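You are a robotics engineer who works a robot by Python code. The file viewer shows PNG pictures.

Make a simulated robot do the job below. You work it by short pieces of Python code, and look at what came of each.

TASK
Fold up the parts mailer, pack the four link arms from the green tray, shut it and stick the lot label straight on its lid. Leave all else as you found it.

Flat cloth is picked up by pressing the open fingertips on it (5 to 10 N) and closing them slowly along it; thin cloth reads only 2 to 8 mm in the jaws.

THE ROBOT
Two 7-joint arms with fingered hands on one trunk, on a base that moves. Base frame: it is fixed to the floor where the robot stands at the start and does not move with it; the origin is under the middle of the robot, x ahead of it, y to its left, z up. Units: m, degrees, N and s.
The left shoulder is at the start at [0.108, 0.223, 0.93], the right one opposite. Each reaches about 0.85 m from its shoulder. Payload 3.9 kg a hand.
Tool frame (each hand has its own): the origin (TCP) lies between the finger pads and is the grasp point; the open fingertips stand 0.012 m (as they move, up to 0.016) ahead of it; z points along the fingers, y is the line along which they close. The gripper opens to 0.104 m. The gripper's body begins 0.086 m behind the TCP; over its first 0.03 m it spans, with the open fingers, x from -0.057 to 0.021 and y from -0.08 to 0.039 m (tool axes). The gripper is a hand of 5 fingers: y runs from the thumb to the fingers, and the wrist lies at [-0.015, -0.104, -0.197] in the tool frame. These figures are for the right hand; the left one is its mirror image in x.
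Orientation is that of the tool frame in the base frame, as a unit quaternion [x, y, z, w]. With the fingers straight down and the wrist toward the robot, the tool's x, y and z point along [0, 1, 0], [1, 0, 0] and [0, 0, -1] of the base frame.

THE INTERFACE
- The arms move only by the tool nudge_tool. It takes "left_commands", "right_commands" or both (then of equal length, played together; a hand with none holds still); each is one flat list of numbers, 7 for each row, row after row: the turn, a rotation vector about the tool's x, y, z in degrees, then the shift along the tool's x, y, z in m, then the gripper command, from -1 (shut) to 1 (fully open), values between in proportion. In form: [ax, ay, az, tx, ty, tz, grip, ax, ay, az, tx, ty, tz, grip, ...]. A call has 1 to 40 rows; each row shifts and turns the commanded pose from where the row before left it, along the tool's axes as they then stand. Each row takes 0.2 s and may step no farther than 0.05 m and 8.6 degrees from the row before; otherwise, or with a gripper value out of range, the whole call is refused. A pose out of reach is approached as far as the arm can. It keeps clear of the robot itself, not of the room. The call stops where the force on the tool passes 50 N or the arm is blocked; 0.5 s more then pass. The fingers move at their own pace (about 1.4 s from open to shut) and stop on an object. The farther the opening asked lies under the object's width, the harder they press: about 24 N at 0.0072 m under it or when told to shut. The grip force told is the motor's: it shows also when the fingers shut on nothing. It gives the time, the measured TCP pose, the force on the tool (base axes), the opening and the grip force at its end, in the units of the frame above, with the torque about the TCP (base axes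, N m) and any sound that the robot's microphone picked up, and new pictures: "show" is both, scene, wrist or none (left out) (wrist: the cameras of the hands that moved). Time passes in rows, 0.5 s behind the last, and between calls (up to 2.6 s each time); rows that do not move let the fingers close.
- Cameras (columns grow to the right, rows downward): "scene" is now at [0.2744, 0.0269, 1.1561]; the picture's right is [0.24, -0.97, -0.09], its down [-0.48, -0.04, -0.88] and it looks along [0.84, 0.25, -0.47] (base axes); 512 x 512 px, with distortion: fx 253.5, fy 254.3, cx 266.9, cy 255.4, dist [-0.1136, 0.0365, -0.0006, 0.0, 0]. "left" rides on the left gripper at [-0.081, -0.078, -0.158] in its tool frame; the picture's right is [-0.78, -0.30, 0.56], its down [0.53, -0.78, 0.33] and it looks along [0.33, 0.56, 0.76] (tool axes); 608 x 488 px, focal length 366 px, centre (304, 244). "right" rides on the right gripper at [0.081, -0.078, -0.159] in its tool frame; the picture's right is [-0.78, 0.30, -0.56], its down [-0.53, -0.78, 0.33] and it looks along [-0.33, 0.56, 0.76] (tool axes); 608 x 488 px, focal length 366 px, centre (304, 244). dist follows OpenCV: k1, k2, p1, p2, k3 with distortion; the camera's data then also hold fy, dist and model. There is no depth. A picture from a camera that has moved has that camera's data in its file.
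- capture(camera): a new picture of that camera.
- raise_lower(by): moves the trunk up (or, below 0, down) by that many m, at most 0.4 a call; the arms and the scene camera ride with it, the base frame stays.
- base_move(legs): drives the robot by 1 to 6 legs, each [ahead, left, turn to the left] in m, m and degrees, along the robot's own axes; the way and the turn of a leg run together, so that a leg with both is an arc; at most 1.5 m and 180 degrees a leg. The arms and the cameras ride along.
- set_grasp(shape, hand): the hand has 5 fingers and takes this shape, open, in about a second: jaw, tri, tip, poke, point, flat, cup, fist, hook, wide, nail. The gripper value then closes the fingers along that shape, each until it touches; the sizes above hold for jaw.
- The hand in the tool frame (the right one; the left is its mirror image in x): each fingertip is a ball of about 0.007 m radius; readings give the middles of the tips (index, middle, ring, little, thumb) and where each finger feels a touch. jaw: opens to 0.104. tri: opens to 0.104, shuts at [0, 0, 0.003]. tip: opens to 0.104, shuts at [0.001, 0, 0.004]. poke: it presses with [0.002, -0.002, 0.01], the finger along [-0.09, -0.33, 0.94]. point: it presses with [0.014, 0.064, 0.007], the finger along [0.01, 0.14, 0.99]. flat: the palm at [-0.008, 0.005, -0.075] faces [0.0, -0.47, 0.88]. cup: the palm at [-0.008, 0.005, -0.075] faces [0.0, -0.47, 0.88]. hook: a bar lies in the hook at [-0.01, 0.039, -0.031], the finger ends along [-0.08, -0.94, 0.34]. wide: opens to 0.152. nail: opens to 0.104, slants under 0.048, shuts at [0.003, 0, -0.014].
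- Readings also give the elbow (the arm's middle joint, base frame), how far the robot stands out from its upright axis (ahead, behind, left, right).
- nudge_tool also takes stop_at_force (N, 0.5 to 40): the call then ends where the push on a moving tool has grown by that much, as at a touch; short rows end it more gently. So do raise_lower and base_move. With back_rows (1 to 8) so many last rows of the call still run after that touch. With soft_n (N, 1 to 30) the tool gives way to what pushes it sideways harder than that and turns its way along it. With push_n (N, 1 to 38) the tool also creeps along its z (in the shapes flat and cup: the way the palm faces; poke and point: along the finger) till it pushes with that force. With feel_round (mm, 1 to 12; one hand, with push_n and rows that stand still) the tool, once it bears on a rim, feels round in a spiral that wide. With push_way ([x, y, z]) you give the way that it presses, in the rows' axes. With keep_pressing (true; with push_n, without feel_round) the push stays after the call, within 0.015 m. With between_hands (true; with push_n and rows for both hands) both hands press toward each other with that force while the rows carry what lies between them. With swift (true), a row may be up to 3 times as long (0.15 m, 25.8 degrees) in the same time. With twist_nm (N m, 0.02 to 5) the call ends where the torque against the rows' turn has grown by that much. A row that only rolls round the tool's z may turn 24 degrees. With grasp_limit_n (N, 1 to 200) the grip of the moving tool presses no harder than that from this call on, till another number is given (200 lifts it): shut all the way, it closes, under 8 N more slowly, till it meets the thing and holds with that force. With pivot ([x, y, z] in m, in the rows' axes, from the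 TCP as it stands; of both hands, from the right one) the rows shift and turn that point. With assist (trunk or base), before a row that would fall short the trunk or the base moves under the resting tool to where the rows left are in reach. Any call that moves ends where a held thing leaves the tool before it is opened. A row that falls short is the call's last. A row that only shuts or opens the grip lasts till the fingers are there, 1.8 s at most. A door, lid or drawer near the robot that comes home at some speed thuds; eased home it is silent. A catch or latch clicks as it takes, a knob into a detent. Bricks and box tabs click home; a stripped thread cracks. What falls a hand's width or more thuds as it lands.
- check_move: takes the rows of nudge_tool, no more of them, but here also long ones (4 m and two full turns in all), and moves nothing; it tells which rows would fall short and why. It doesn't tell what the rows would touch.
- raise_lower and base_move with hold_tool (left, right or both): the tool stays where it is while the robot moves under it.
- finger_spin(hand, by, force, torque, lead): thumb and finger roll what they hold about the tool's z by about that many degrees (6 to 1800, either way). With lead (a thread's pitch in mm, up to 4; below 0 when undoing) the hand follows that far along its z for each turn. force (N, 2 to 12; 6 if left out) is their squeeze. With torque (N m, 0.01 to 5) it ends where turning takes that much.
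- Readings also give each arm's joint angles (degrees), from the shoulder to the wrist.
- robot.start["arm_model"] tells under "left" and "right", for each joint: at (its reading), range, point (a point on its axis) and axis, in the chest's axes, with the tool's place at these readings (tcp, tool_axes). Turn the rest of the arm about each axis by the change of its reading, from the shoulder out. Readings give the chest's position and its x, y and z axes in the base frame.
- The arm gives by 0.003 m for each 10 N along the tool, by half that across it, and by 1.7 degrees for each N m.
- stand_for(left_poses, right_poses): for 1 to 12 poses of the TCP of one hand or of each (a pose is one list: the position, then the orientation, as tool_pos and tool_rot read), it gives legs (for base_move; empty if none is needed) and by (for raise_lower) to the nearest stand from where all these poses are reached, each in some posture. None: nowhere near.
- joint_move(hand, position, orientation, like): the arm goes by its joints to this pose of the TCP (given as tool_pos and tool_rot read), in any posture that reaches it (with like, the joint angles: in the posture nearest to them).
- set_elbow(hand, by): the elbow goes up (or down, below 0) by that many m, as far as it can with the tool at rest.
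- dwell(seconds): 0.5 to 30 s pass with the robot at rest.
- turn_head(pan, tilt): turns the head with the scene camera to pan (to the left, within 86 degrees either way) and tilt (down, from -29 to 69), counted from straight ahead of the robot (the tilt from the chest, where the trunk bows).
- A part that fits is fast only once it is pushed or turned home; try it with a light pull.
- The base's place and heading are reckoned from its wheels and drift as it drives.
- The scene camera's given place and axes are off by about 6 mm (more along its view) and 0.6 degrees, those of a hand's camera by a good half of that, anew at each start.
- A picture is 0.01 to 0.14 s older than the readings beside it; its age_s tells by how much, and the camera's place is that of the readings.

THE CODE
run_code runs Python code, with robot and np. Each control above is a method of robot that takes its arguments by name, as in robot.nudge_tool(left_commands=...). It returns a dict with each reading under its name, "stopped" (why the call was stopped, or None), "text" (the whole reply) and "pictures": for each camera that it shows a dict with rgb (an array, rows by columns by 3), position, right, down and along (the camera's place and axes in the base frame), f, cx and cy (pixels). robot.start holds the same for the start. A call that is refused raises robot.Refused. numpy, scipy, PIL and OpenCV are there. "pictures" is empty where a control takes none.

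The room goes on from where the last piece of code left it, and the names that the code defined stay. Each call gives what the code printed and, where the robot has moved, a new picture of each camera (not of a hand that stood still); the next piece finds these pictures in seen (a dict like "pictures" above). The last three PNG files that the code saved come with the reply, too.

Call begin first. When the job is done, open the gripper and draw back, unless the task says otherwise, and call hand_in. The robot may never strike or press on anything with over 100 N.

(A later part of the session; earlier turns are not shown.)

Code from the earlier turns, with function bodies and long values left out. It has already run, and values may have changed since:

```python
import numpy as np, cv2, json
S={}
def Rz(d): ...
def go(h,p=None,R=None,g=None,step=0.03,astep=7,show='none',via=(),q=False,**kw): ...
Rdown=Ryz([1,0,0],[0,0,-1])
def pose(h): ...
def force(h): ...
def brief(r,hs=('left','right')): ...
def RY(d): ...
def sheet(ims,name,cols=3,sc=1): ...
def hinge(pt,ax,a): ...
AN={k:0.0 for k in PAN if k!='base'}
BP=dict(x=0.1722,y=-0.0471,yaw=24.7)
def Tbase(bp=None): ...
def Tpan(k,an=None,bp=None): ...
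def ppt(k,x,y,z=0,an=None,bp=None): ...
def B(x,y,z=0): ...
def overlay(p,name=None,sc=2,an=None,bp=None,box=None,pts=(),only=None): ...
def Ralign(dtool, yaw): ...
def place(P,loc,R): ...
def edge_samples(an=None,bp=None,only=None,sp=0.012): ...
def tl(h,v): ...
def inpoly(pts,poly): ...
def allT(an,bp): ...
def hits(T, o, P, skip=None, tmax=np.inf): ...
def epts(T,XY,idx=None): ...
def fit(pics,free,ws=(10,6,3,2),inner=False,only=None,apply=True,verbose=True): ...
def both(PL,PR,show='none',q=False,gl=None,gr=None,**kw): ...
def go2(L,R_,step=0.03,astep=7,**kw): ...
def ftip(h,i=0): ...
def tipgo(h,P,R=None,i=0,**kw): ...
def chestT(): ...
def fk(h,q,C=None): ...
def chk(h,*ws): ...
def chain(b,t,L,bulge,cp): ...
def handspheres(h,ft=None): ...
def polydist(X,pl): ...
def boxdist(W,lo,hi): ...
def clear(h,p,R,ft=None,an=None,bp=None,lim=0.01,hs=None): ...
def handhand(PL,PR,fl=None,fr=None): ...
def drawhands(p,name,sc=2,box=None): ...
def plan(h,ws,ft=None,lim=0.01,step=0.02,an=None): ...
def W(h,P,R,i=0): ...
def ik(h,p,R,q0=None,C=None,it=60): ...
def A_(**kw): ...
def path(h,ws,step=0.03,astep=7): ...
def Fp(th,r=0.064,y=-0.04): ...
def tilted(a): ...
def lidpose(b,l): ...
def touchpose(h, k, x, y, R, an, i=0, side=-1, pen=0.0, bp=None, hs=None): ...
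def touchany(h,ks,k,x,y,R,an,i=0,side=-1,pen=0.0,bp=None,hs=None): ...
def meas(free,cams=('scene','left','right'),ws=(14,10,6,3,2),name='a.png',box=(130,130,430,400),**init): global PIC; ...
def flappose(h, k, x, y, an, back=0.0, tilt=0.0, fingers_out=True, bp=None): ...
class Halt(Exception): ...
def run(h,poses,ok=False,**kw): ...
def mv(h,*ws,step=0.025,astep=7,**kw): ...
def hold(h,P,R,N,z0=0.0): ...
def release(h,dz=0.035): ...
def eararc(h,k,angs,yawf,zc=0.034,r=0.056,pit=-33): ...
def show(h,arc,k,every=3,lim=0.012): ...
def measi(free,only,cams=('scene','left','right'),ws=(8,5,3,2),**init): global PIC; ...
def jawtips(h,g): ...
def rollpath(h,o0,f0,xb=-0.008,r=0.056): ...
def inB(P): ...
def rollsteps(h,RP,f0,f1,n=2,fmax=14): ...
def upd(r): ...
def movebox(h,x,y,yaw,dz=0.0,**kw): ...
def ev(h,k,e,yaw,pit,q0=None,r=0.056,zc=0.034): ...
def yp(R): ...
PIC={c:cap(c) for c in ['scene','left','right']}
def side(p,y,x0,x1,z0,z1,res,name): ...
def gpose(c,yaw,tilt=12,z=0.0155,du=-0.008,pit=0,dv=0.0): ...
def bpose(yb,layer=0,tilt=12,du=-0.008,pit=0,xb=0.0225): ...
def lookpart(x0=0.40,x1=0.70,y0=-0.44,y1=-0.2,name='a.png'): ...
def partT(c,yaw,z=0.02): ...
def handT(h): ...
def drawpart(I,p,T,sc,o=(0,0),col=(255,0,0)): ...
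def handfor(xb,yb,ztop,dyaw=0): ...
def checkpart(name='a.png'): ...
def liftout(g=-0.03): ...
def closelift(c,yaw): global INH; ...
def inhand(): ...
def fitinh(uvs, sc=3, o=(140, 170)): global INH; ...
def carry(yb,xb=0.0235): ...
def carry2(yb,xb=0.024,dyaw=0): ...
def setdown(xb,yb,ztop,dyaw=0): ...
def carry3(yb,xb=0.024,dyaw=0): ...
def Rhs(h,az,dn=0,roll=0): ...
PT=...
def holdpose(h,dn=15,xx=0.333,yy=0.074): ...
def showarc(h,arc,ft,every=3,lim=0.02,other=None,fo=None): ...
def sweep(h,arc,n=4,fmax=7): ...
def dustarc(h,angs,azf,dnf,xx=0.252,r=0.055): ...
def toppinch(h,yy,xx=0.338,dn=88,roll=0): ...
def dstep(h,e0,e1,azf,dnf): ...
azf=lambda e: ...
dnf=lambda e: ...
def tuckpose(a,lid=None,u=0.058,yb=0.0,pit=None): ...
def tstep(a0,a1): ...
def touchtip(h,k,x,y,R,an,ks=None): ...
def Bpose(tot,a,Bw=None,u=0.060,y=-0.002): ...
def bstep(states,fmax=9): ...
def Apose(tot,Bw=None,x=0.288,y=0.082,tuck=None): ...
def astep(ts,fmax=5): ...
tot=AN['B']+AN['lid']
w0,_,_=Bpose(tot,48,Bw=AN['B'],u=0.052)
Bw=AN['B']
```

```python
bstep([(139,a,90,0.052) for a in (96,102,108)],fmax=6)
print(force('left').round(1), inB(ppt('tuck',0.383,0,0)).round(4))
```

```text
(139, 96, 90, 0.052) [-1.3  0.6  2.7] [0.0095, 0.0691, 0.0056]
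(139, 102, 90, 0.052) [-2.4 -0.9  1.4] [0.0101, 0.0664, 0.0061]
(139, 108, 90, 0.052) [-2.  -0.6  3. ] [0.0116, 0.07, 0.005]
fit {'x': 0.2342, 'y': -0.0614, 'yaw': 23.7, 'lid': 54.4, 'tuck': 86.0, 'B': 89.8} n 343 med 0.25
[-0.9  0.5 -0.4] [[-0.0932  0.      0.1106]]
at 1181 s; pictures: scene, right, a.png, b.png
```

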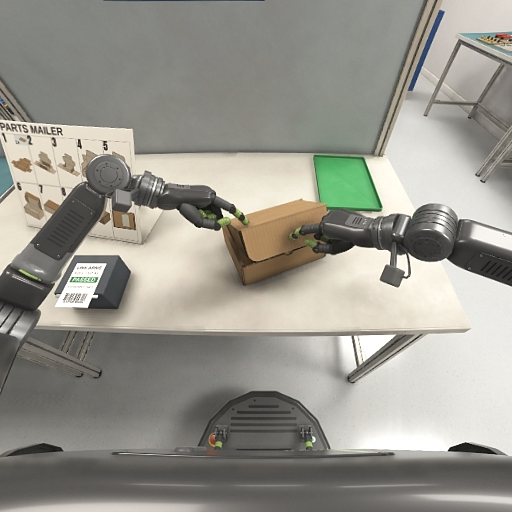

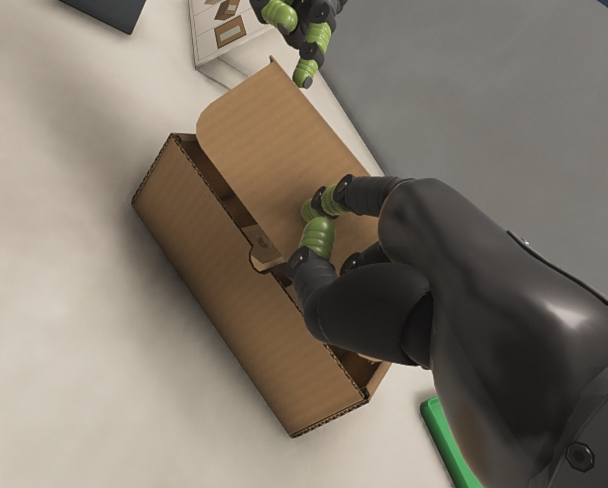

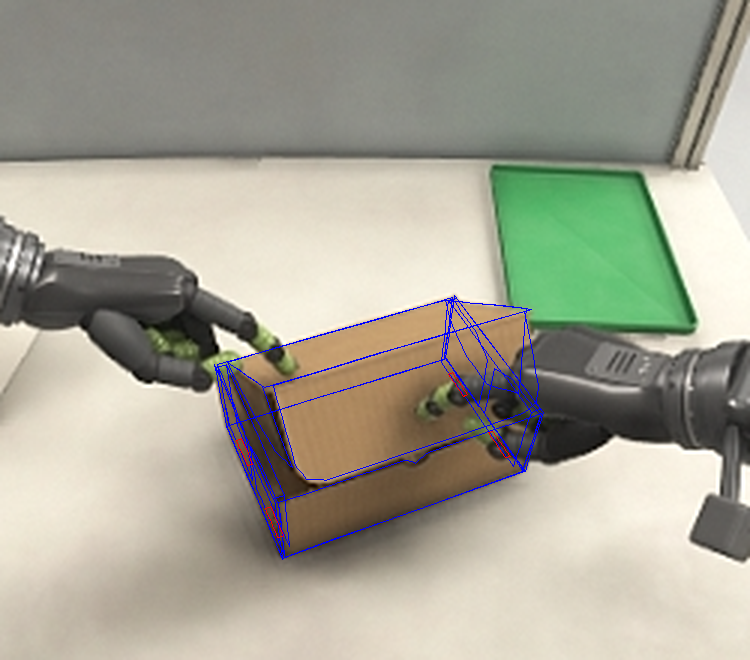

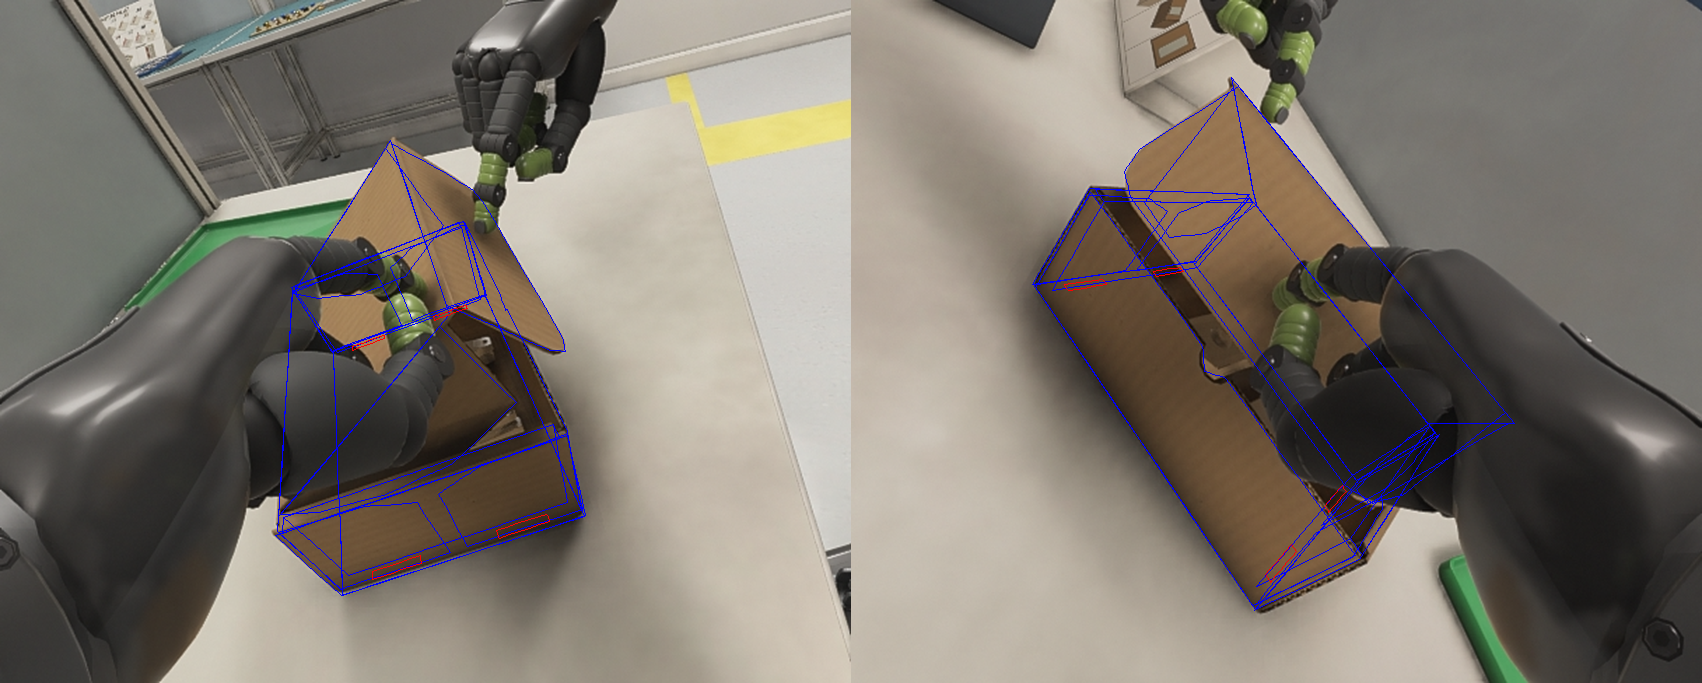

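```python
r=upd(robot.dwell(seconds=1.5)); brief(r)
tot=AN['B']+AN['lid']
for x,y in [(0.197,0.03),(0.197,0.0),(0.205,0.02)]:
    for t in [tot,152,165,180]:
        w,an,info=Apose(t,x=x,y=y); q,e,a_,pts=ik('left',*w,None,it=40)
        print(x,y,round(t),inB(w[0]).round(3),info,q.round().astype(int),round(e,4),handhand(w,pose('right'),PT['left'],PT['right']),np.round(pts,2) if t==tot and y==0.03 else '')
```

```text
t=1183 stop=None
  l p=[0.1539 0.0598 0.1488] F=[-0.   0.4  0. ] w=0.0000 ff=0.1 q=[48, 40, -38, 99, 99, -71, -20]
  r p=[ 0.1395 -0.1544  0.1166] F=[-1.9 -1.2  2. ] w=0.0001 ff=0.0 q=[71, 64, -84, 122, 74, -28, 3]
  | left_mean force: [0.03, 0.15, -0.06]
  | right_mean force: [-1.4, -1.42, 1.41]
  | right_touch: [[0.01, 0.0704, 0.0052], -, -, -, -]
0.197 0.03 144 [[0.058 0.09  0.089]] ('ind3', np.float64(0.009), (np.float64(0.002), 'lid:th2')) [ 55  27 -42  70  96 -71 -36] 0.0 ('ind3', 'ind3', 125) [[-0.28  0.11  0.35]
 [-0.28  0.18  0.35]
 [-0.21  0.23  0.3 ]
 [-0.03  0.32  0.18]
 [ 0.06  0.3   0.19]
 [ 0.25  0.21  0.24]
 [ 0.26  0.17  0.21]]
0.197 0.03 152 [[0.057 0.091 0.088]] ('ind3', np.float64(0.009), (np.float64(0.005), 'lid:th2')) [ 55  28 -43  74  92 -69 -35] 0.0 ('ind3', 'ind3', 122) 
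0.197 0.03 165 [[0.054 0.091 0.086]] ('ind3', np.float64(0.0085), (np.float64(0.009), 'lid:th2')) [ 55  29 -46  81  84 -68 -32] 0.0 ('ind2', 'ind3', 117) 
0.197 0.03 180 [[0.052 0.092 0.084]] ('ind3', np.float64(0.009), (np.float64(0.015), 'lid:th2')) [ 56  31 -50  89  73 -66 -27] 0.0 ('ind1', 'ind3', 110) 
0.197 0.0 144 [[0.058 0.06  0.088]] ('ind3', np.float64(0.0085), (np.float64(0.002), 'lid:th2')) [ 56  23 -43  66  94 -69 -36] 0.0001 ('ind3', 'ind3', 121) 
0.197 0.0 152 [[0.057 0.061 0.088]] ('ind3', np.float64(0.009), (np.float64(0.005), 'lid:th2')) [ 57  24 -45  71  90 -68 -34] 0.0 ('ind3', 'ind3', 118) 
0.197 0.0 165 [[0.054 0.061 0.086]] ('ind3', np.float64(0.0085), (np.float64(0.009), 'lid:th2')) [ 57  25 -48  77  82 -67 -31] 0.0 ('ind2', 'ind3', 113) 
0.197 0.0 180 [[0.052 0.062 0.084]] ('ind3', np.float64(0.009), (np.float64(0.015), 'lid:th2')) [ 58  26 -52  85  71 -65 -26] 0.0 ('ind1', 'ind3', 103) 
0.205 0.02 144 [[0.051 0.08  0.093]] ('ind3', np.float64(0.0085), (np.float64(0.002), 'lid:th2')) [ 55  26 -42  71  95 -70 -34] 0.0 ('ind3', 'ind3', 116) 
0.205 0.02 152 [[0.049 0.081 0.092]] ('ind3', np.float64(0.009), (np.float64(0.005), 'lid:th2')) [ 55  27 -44  75  91 -69 -33] 0.0 ('ind3', 'ind3', 112) 
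0.205 0.02 165 [[0.047 0.081 0.088]] ('ind3', np.float64(0.0085), (np.float64(0.009), 'lid:th2')) [ 55  28 -47  82  83 -67 -30] 0.0 ('ind2', 'ind3', 107) 
0.205 0.02 180 [[0.044 0.082 0.084]] ('ind3', np.float64(0.009), (np.float64(0.015), 'lid:th2')) [ 56  30 -51  90  72 -66 -25] 0.0 ('ind1', 'ind3', 99)
at 1183 s; pictures: scene
```

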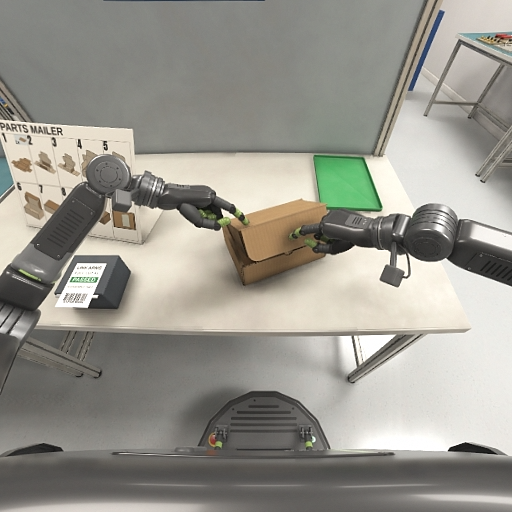

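```python
def Apose2(tot,x=0.200,y=0.02,tilt=35,pit=-10,Bw=None,yaw=-90):
    Bw=AN['B'] if Bw is None else Bw
    an=A_(B=Bw,lid=tot-Bw)
    R=Rz(BP['yaw'])@RY(tilt)@Rz(yaw)@RY(pit)@Rdown
    w,info=touchtip('left','lid',x,y,R,an); return w,an,info
for tilt in (10,20,30,40):
    for pit in (-20,-10,0,10):
        w,an,info=Apose2(tot,tilt=tilt,pit=pit); q,e,a_,pts=ik('left',*w,None,it=40)
        w2,an2,info2=Apose2(180,tilt=tilt,pit=pit)
        print(tilt,pit,info[0],info[2],info2[2],q.round().astype(int),round(e,4),np.round(pts[3],2))
print(S['left joints allow'] if 'left joints allow' in S else [k for k in S if 'allow' in k])
print([ (j['range']) for j in robot.start['arm_model']['left']['joints']] if 'joints' in robot.start['arm_model']['left'] else robot.start['arm_model']['left'].keys())
```

```text
10 -20 ind3 (np.float64(-0.003), 'lid:th2') (np.float64(0.003), 'lid:th2') [ 51  28 -41  78  91 -64 -38] 0.0 [-0.04  0.33  0.17]
10 -10 ind3 (np.float64(0.006), 'lid:th2') (np.float64(0.013), 'lid:th2') [ 59  26 -46  75  87 -71 -32] 0.0 [-0.02  0.32  0.2 ]
10 0 ind3 (np.float64(0.015), 'lid:th2') (np.float64(0.022), 'lid:th2') [ 66  23 -51  70  85 -79 -29] 0.0 [0.   0.3  0.23]
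10 10 ind3 (np.float64(0.023), 'lid:th2') (np.float64(0.031), 'lid:th2') [ 73  18 -56  62  83 -86 -28] 0.0 [0.03 0.27 0.26]
20 -20 ind3 (np.float64(-0.001), 'lid:th2') (np.float64(-0.003), 'lid:ring1') [ 53  26 -41  71  97 -68 -36] 0.0 [-0.03  0.32  0.18]
20 -10 ind3 (np.float64(0.008), 'lid:th2') (np.float64(0.007), 'lid:ring1') [ 60  24 -46  66  94 -76 -33] 0.0001 [-0.01  0.3   0.21]
20 0 ind3 (np.float64(0.018), 'lid:th2') (np.float64(0.017), 'lid:ring1') [ 68  20 -51  58  92 -83 -32] 0.0 [0.01 0.28 0.24]
20 10 ind3 (np.float64(0.026), 'lid:th2') (np.float64(0.025), 'lid:ring1') [ 75  14 -55  48  89 -91 -33] 0.0002 [0.03 0.25 0.27]
30 -20 ind3 (np.float64(0.0), 'lid:th2') (np.float64(-0.01), 'lid:ring1') [ 54  24 -41  63 102 -72 -35] 0.0002 [-0.03  0.31  0.18]
30 -10 ind3 (np.float64(0.01), 'lid:th2') (np.float64(-0.001), 'lid:ring1') [ 62  21 -45  56 100 -81 -34] 0.0 [0.   0.29 0.21]
30 0 ind3 (np.float64(0.02), 'lid:th2') (np.float64(0.009), 'lid:ring1') [ 70  15 -50  44  97 -89 -35] 0.0 [0.02 0.26 0.25]
30 10 ind3 (np.float64(0.028), 'lid:th2') (np.float64(0.018), 'lid:ring1') [ 79   6 -55  26  94 -96 -42] 0.0001 [0.04 0.21 0.29]
40 -20 ind3 (np.float64(0.002), 'lid:th2') (np.float64(-0.01), 'B:ring1') [ 55  22 -40  56 107 -77 -33] 0.0 [-0.02  0.29  0.18]
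40 -10 ind3 (np.float64(0.012), 'lid:th2') (np.float64(-0.008), 'B:ring1') [ 64  17 -45  44 105 -86 -35] 0.0 [0.01 0.27 0.22]
40 0 ind3 (np.float64(0.021), 'lid:th2') (np.float64(0.002), 'B:ring1') [ 74   9 -50  24 102 -95 -42] 0.0001 [0.04 0.22 0.27]
40 10 ind3 (np.float64(0.03), 'lid:th2') (np.float64(0.011), 'lid:ring1') [  83   -2  -55    2   97 -103  -51] 0.0188 [0.05 0.16 0.32]
["left joints allow a turn about the tool's z of", "right joints allow a turn about the tool's z of"]
dict_keys(['at', 'range', 'point', 'axis', 'slides', 'tcp', 'tool_axes'])
at 1183 s; pictures: none, as the robot has not moved
```

```python
nl=-Tpan('lid')[:3,2]
w,an,info=Apose2(tot,tilt=12,pit=-3)
p,R=pose('left')
ws=[(p+nl*0.012,R),(w[0]+nl*0.02,w[1]),(w[0]+nl*0.006,w[1])]
plan('left',ws,ft=PT['left'],lim=0.012)
mv('left',*ws,step=0.015,q=True)
r=go('left',w[0]-nl*0.004,w[1],step=0.001,stop_at_force=2.0)
print((pose('left')[0]-w[0])@nl)
meas(['x','y','yaw','lid','tuck','B'],box=(150,100,400,320))
sheet([overlay(PIC['left'],None,1.4),overlay(PIC['right'],None,1.4)],'b.png',2)
```

```text
[0.16  0.063 0.159] [ 50  40 -38  97 100 -72 -20] e0.000 {'lid': ('ind3', 10)} ('ind3', 'ind2', 94)
[0.268 0.043 0.125] [ 67  23 -49  66  88 -79 -31] e0.000 {'lid': ('ind3', 11)} ('ind3', 'ind3', 129)
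[0.26  0.04  0.114] [ 65  23 -50  68  87 -78 -30] e0.000 {'lid': ('ind3', 6)} ('ind3', 'ind3', 122)
t=1189 stop=None
  l p=[0.2555 0.0373 0.1049] F=[-0.2 -0.4  0.4] w=0.0000 ff=0.0 q=[63, 24, -49, 70, 86, -77, -29]
  | left_touch: [[-0.0181, 0.0666, 0.0045], -, -, -, -]
  | right_touch: [[0.0114, 0.0684, 0.0054], -, -, -, -]
   err mm [ 0.7881 -0.2675 -0.5756] deg 0.4
-0.004107865856917207
fit {'x': 0.2338, 'y': -0.061, 'yaw': 23.8, 'lid': 55.1, 'tuck': 87.2, 'B': 89.6} n 356 med 0.24
at 1189 s; pictures: scene, left, a.png, b.png
```

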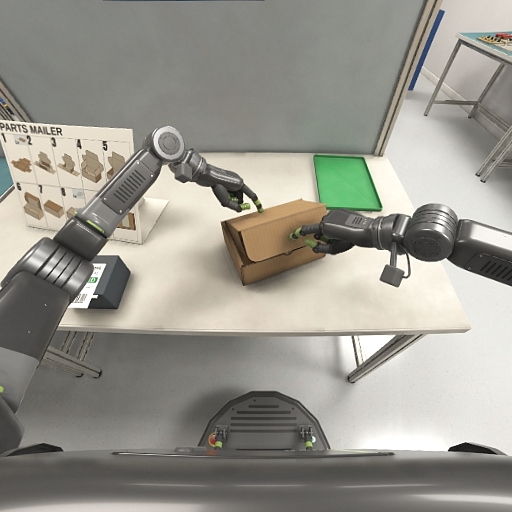

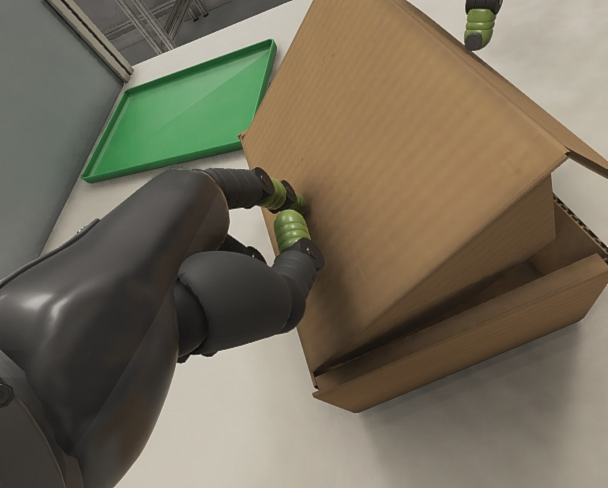

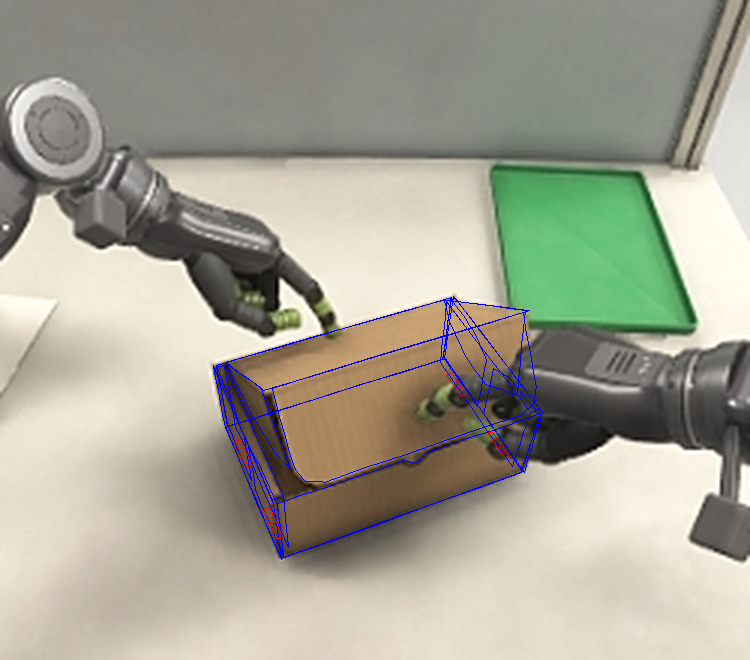

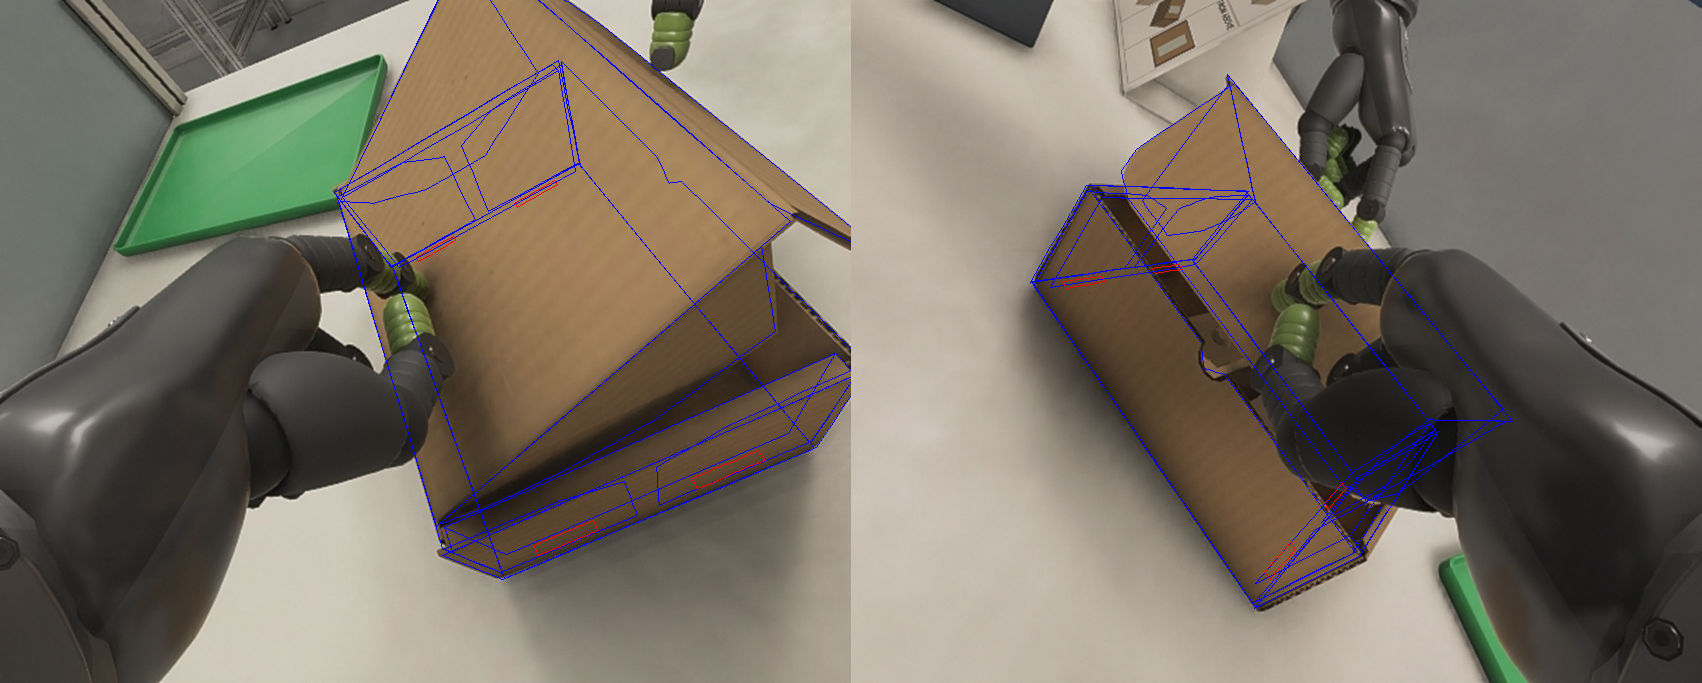

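```python
def intuck(h='right'):
    Ti=np.linalg.inv(Tpan('tuck')); p,R=pose(h); t=p+R@PT[h][0]; v=Ti[:3,:3]@t+Ti[:3,3]; return (v-[0.308,0,0]).round(4)
def fb(h): return (Tbase()[:3,:3].T@force(h)).round(1)
def Bm(d,n=1):
    for i in range(n):
        p,R=pose('right'); mv('right',(p+Tbase()[:3,:3]@np.array(d),R),step=0.002,q=True); print('R',fb('right'),'L',fb('left'))
def look():
    meas(['x','y','yaw','lid','tuck','B'],box=(150,100,400,320))
    sheet([overlay(PIC['left'],None,1.4),overlay(PIC['right'],None,1.4)],'b.png',2)
    print('tot',AN['B']+AN['lid'],'tip',inB(ppt('tuck',0.383,0,0)).round(4),'finger',intuck())
print(intuck())
Bm((0.003,0,-0.0008),3); look()
```

```text
[ 0.0482 -0.0024 -0.0084]
R [-2.5 -0.8  1.3] L [1.3 0.2 1.1]
R [-2.8 -0.7  1.2] L [0.9 0.9 1.9]
R [-4.  -1.2  1.4] L [ 1.9 -0.4  2.9]
fit {'x': 0.2338, 'y': -0.0618, 'yaw': 24.3, 'lid': 52.9, 'tuck': 94.1, 'B': 91.2} n 391 med 0.55
tot 144.04391598334536 tip [[-0.0865  0.      0.105 ]] finger [ 0.0464 -0.0015 -0.0042]
at 1191 s; pictures: scene, right, left, a.png, b.png
```

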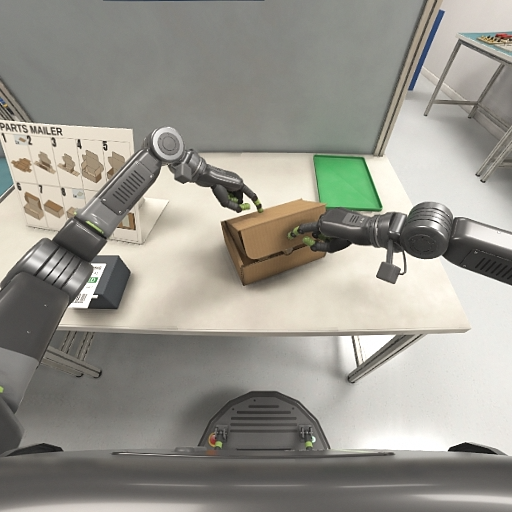

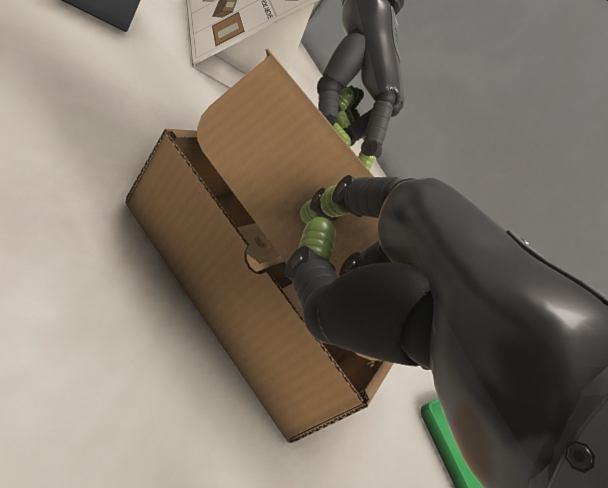

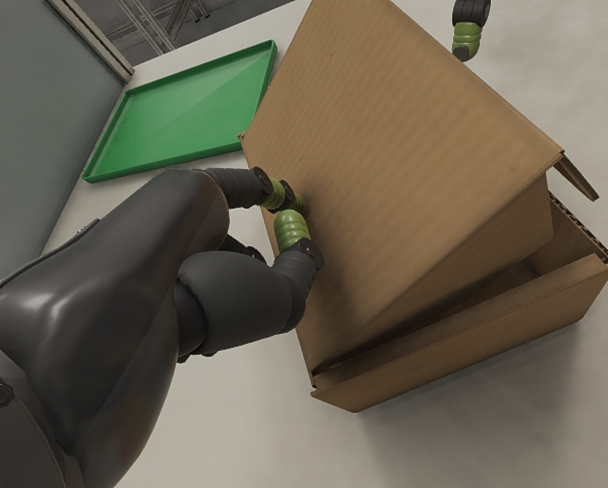

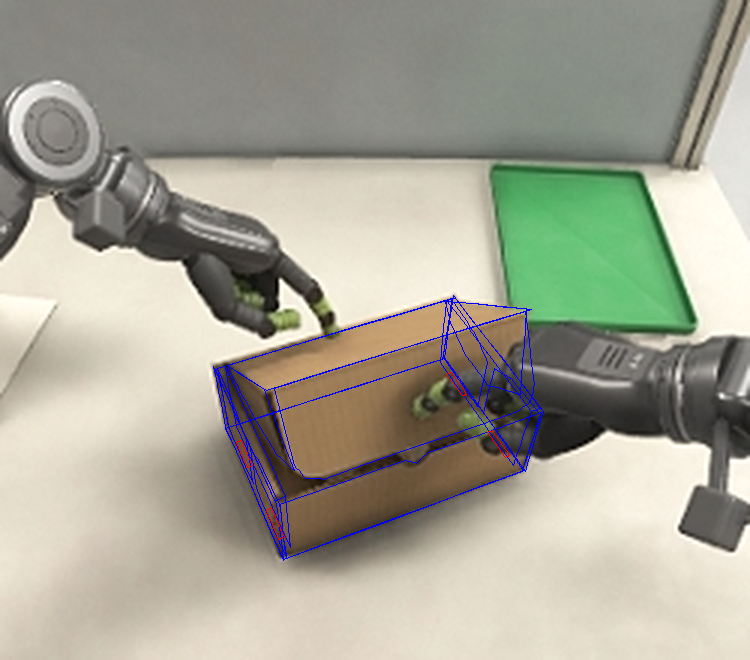

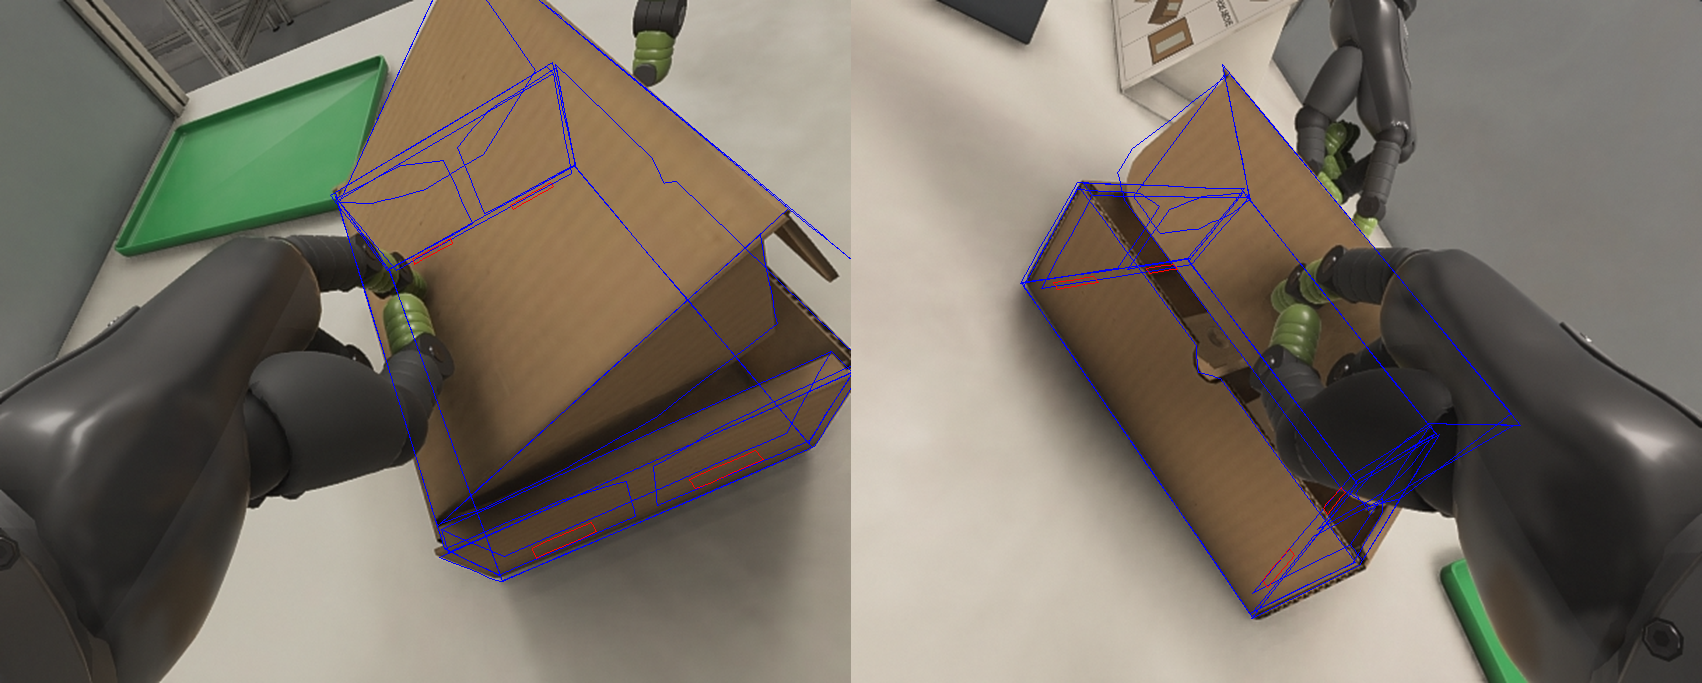

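```python
AN['tuck']=102; AN['B']=90; AN['lid']=53.5; look()
```

```text
fit {'x': 0.2337, 'y': -0.0619, 'yaw': 24.3, 'lid': 52.8, 'tuck': 98.8, 'B': 91.2} n 390 med 0.56
tot 144.02481683797154 tip [[-0.0812 -0.      0.102 ]] finger [ 0.0458 -0.0014 -0.0079]
at 1191 s; pictures: a.png, b.png
```

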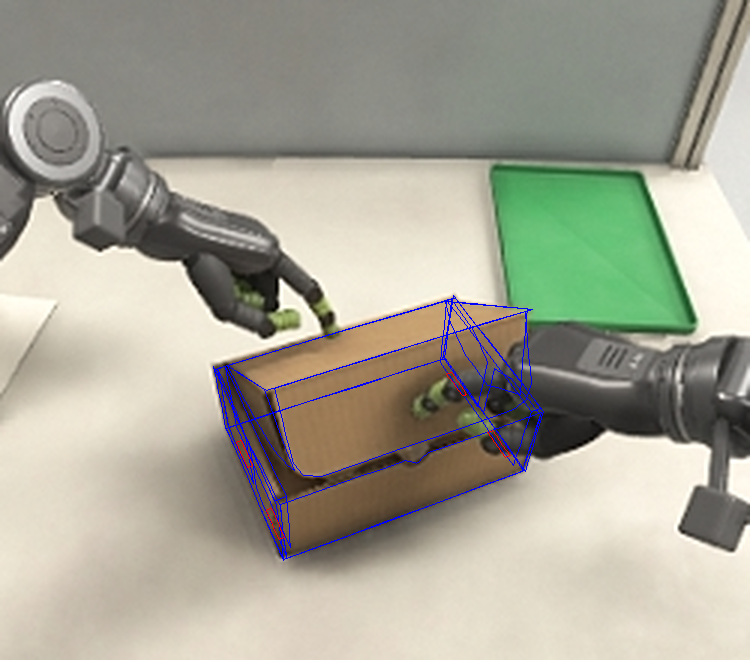

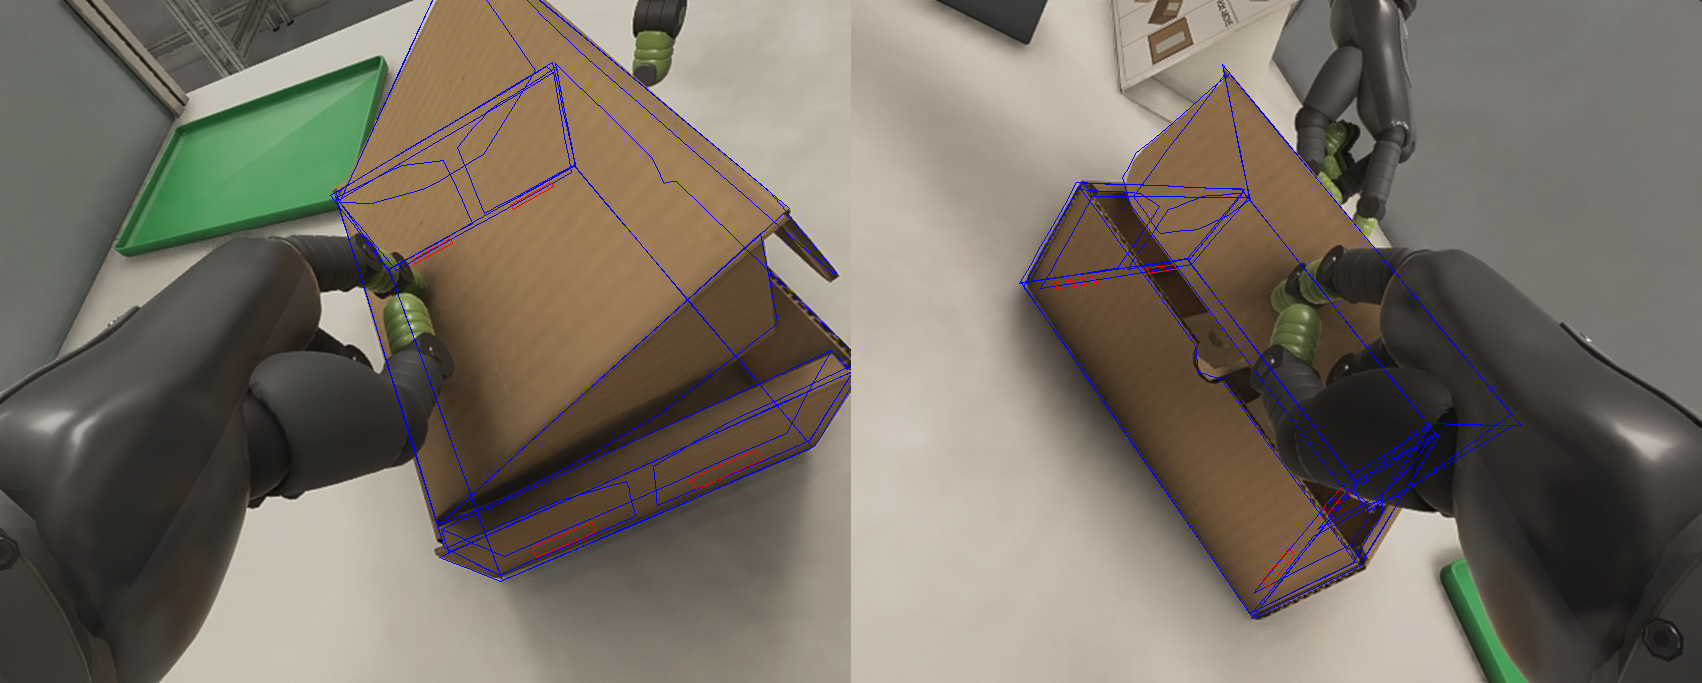

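```python
def AB(db,dth,n=1,r=0.043):
    for i in range(n):
        pl,Rl=pose('left'); pr,Rr=pose('right'); Rb=Tbase()[:3,:3]
        t=np.radians(TOT[0]+dth/2); dl=Rb@np.array([-np.sin(t),0,np.cos(t)])*np.radians(dth)*r; TOT[0]+=dth
        rr=go2((pl+dl,Rl),(pr+Rb@np.array(db),Rr),step=0.002,q=True); print('R',fb('right'),'L',fb('left'),rr['stopped'])
TOT=[144.0]
Bm((0.003,0,-0.001),1)
AB((0.0003,0,-0.0035),1.1,3); AN['tuck']=105; AN['lid']+=3.3; look()
```

```text
R [-4.2 -0.8  0.9] L [2.5 0.3 3.6]
R [-3.7 -0.8  1.1] L [0.9 0.6 2.9] None
R [-3.2 -1.5  1.7] L [ 2.9 -0.1  2.2] None
R [-3.9 -1.5  1.3] L [2.3 0.3 2.8] None
fit {'x': 0.2331, 'y': -0.0606, 'yaw': 23.6, 'lid': 57.6, 'tuck': 108.2, 'B': 90.6} n 394 med 0.47
tot 148.20179849110582 tip [[-0.0698 -0.      0.0867]] finger [ 0.0419 -0.0035 -0.0073]
at 1195 s; pictures: scene, right, left, a.png, b.png
```

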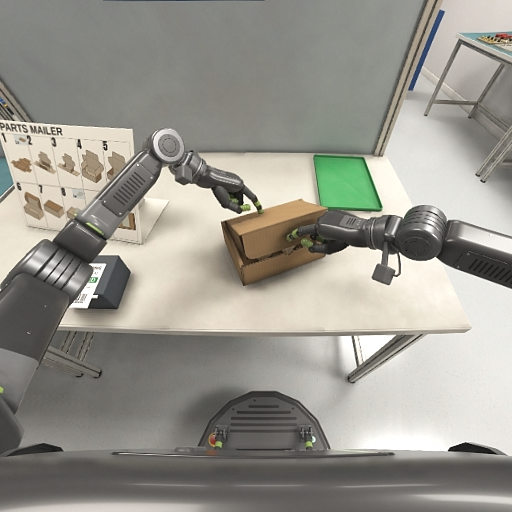

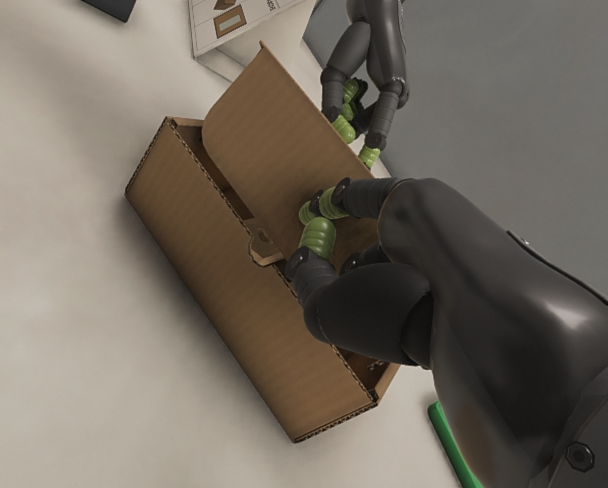

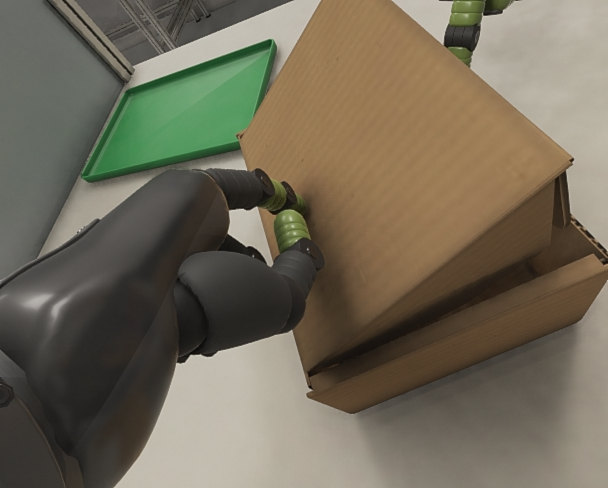

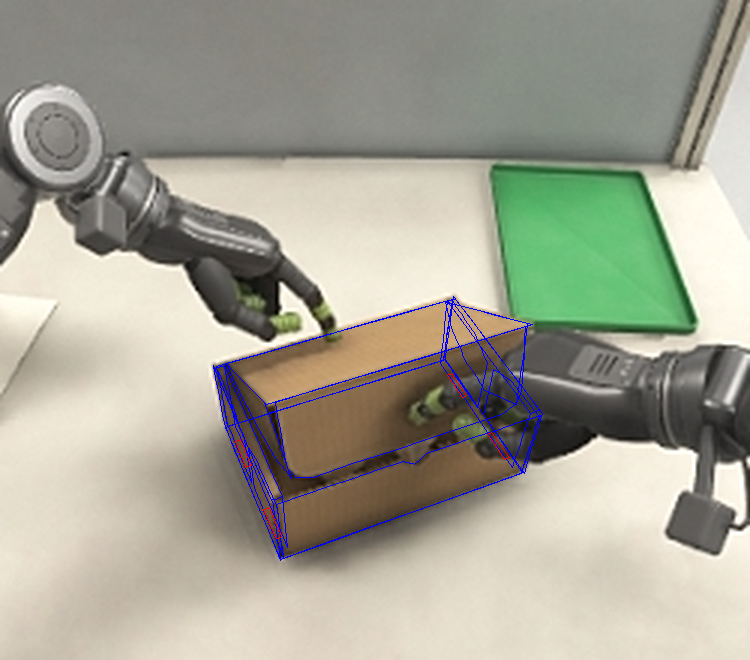

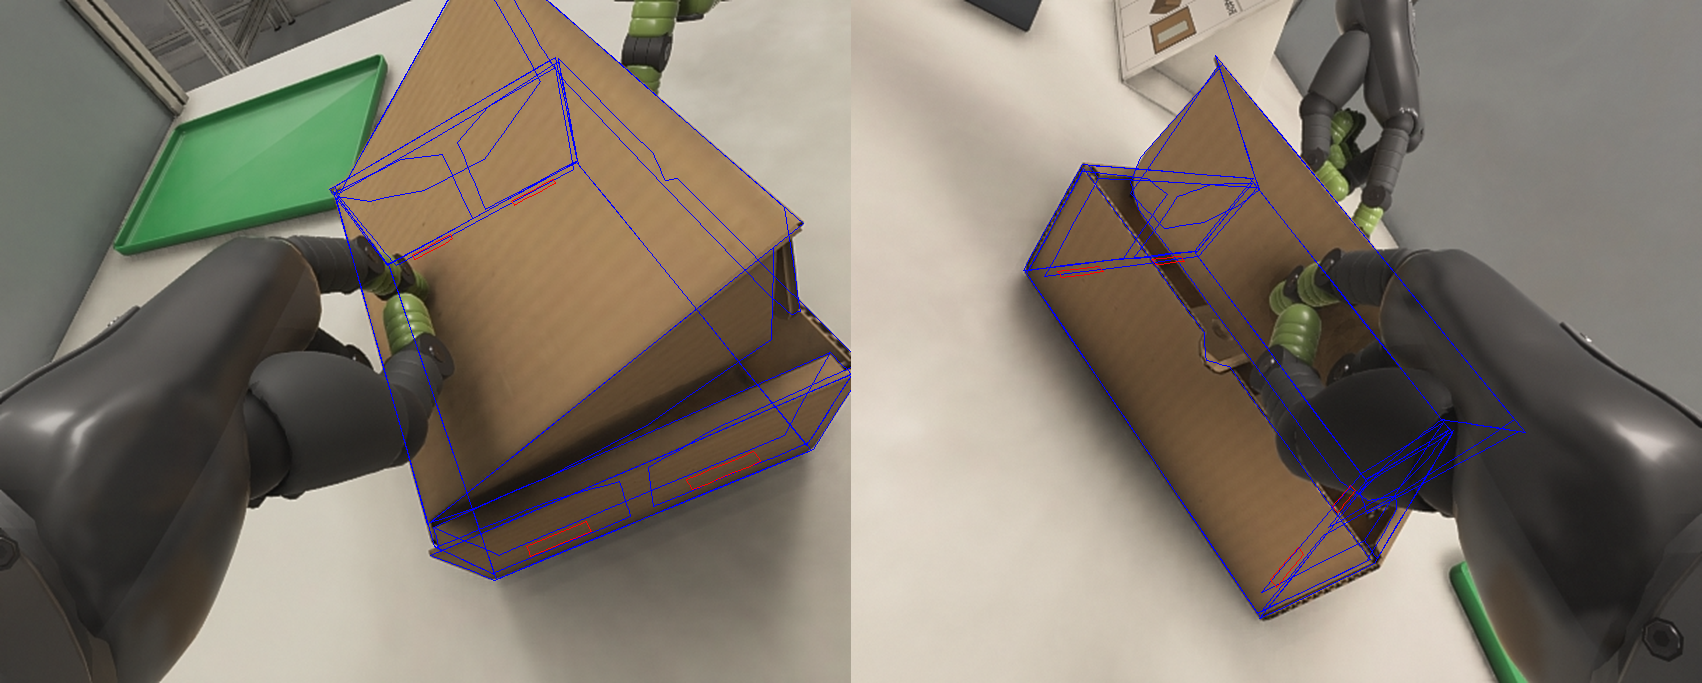

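```python
TOT=[148.2]
AB((-0.0010,0,-0.0035),1.4,5); AN['tuck']=106; AN['lid']+=7; look()
```

```text
R [-2.7 -1.6  0.6] L [ 1.2 -0.1  3.5] None
R [-2.2  0.4  0.3] L [1.6 0.5 3.2] None
R [-2.5  0.6  0.9] L [ 2.1 -0.2  1.6] None
R [-2.3  0.1  0.8] L [2.3 1.  3.4] None
R [-3.3 -0.1  0. ] L [0.6 0.6 2.4] None
fit {'x': 0.2333, 'y': -0.0609, 'yaw': 23.7, 'lid': 64.0, 'tuck': 106.6, 'B': 90.8} n 386 med 0.45
tot 154.76261514099252 tip [[-0.0719  0.      0.0702]] finger [ 0.0431 -0.0032 -0.0071]
at 1199 s; pictures: scene, right, left, a.png, b.png
```

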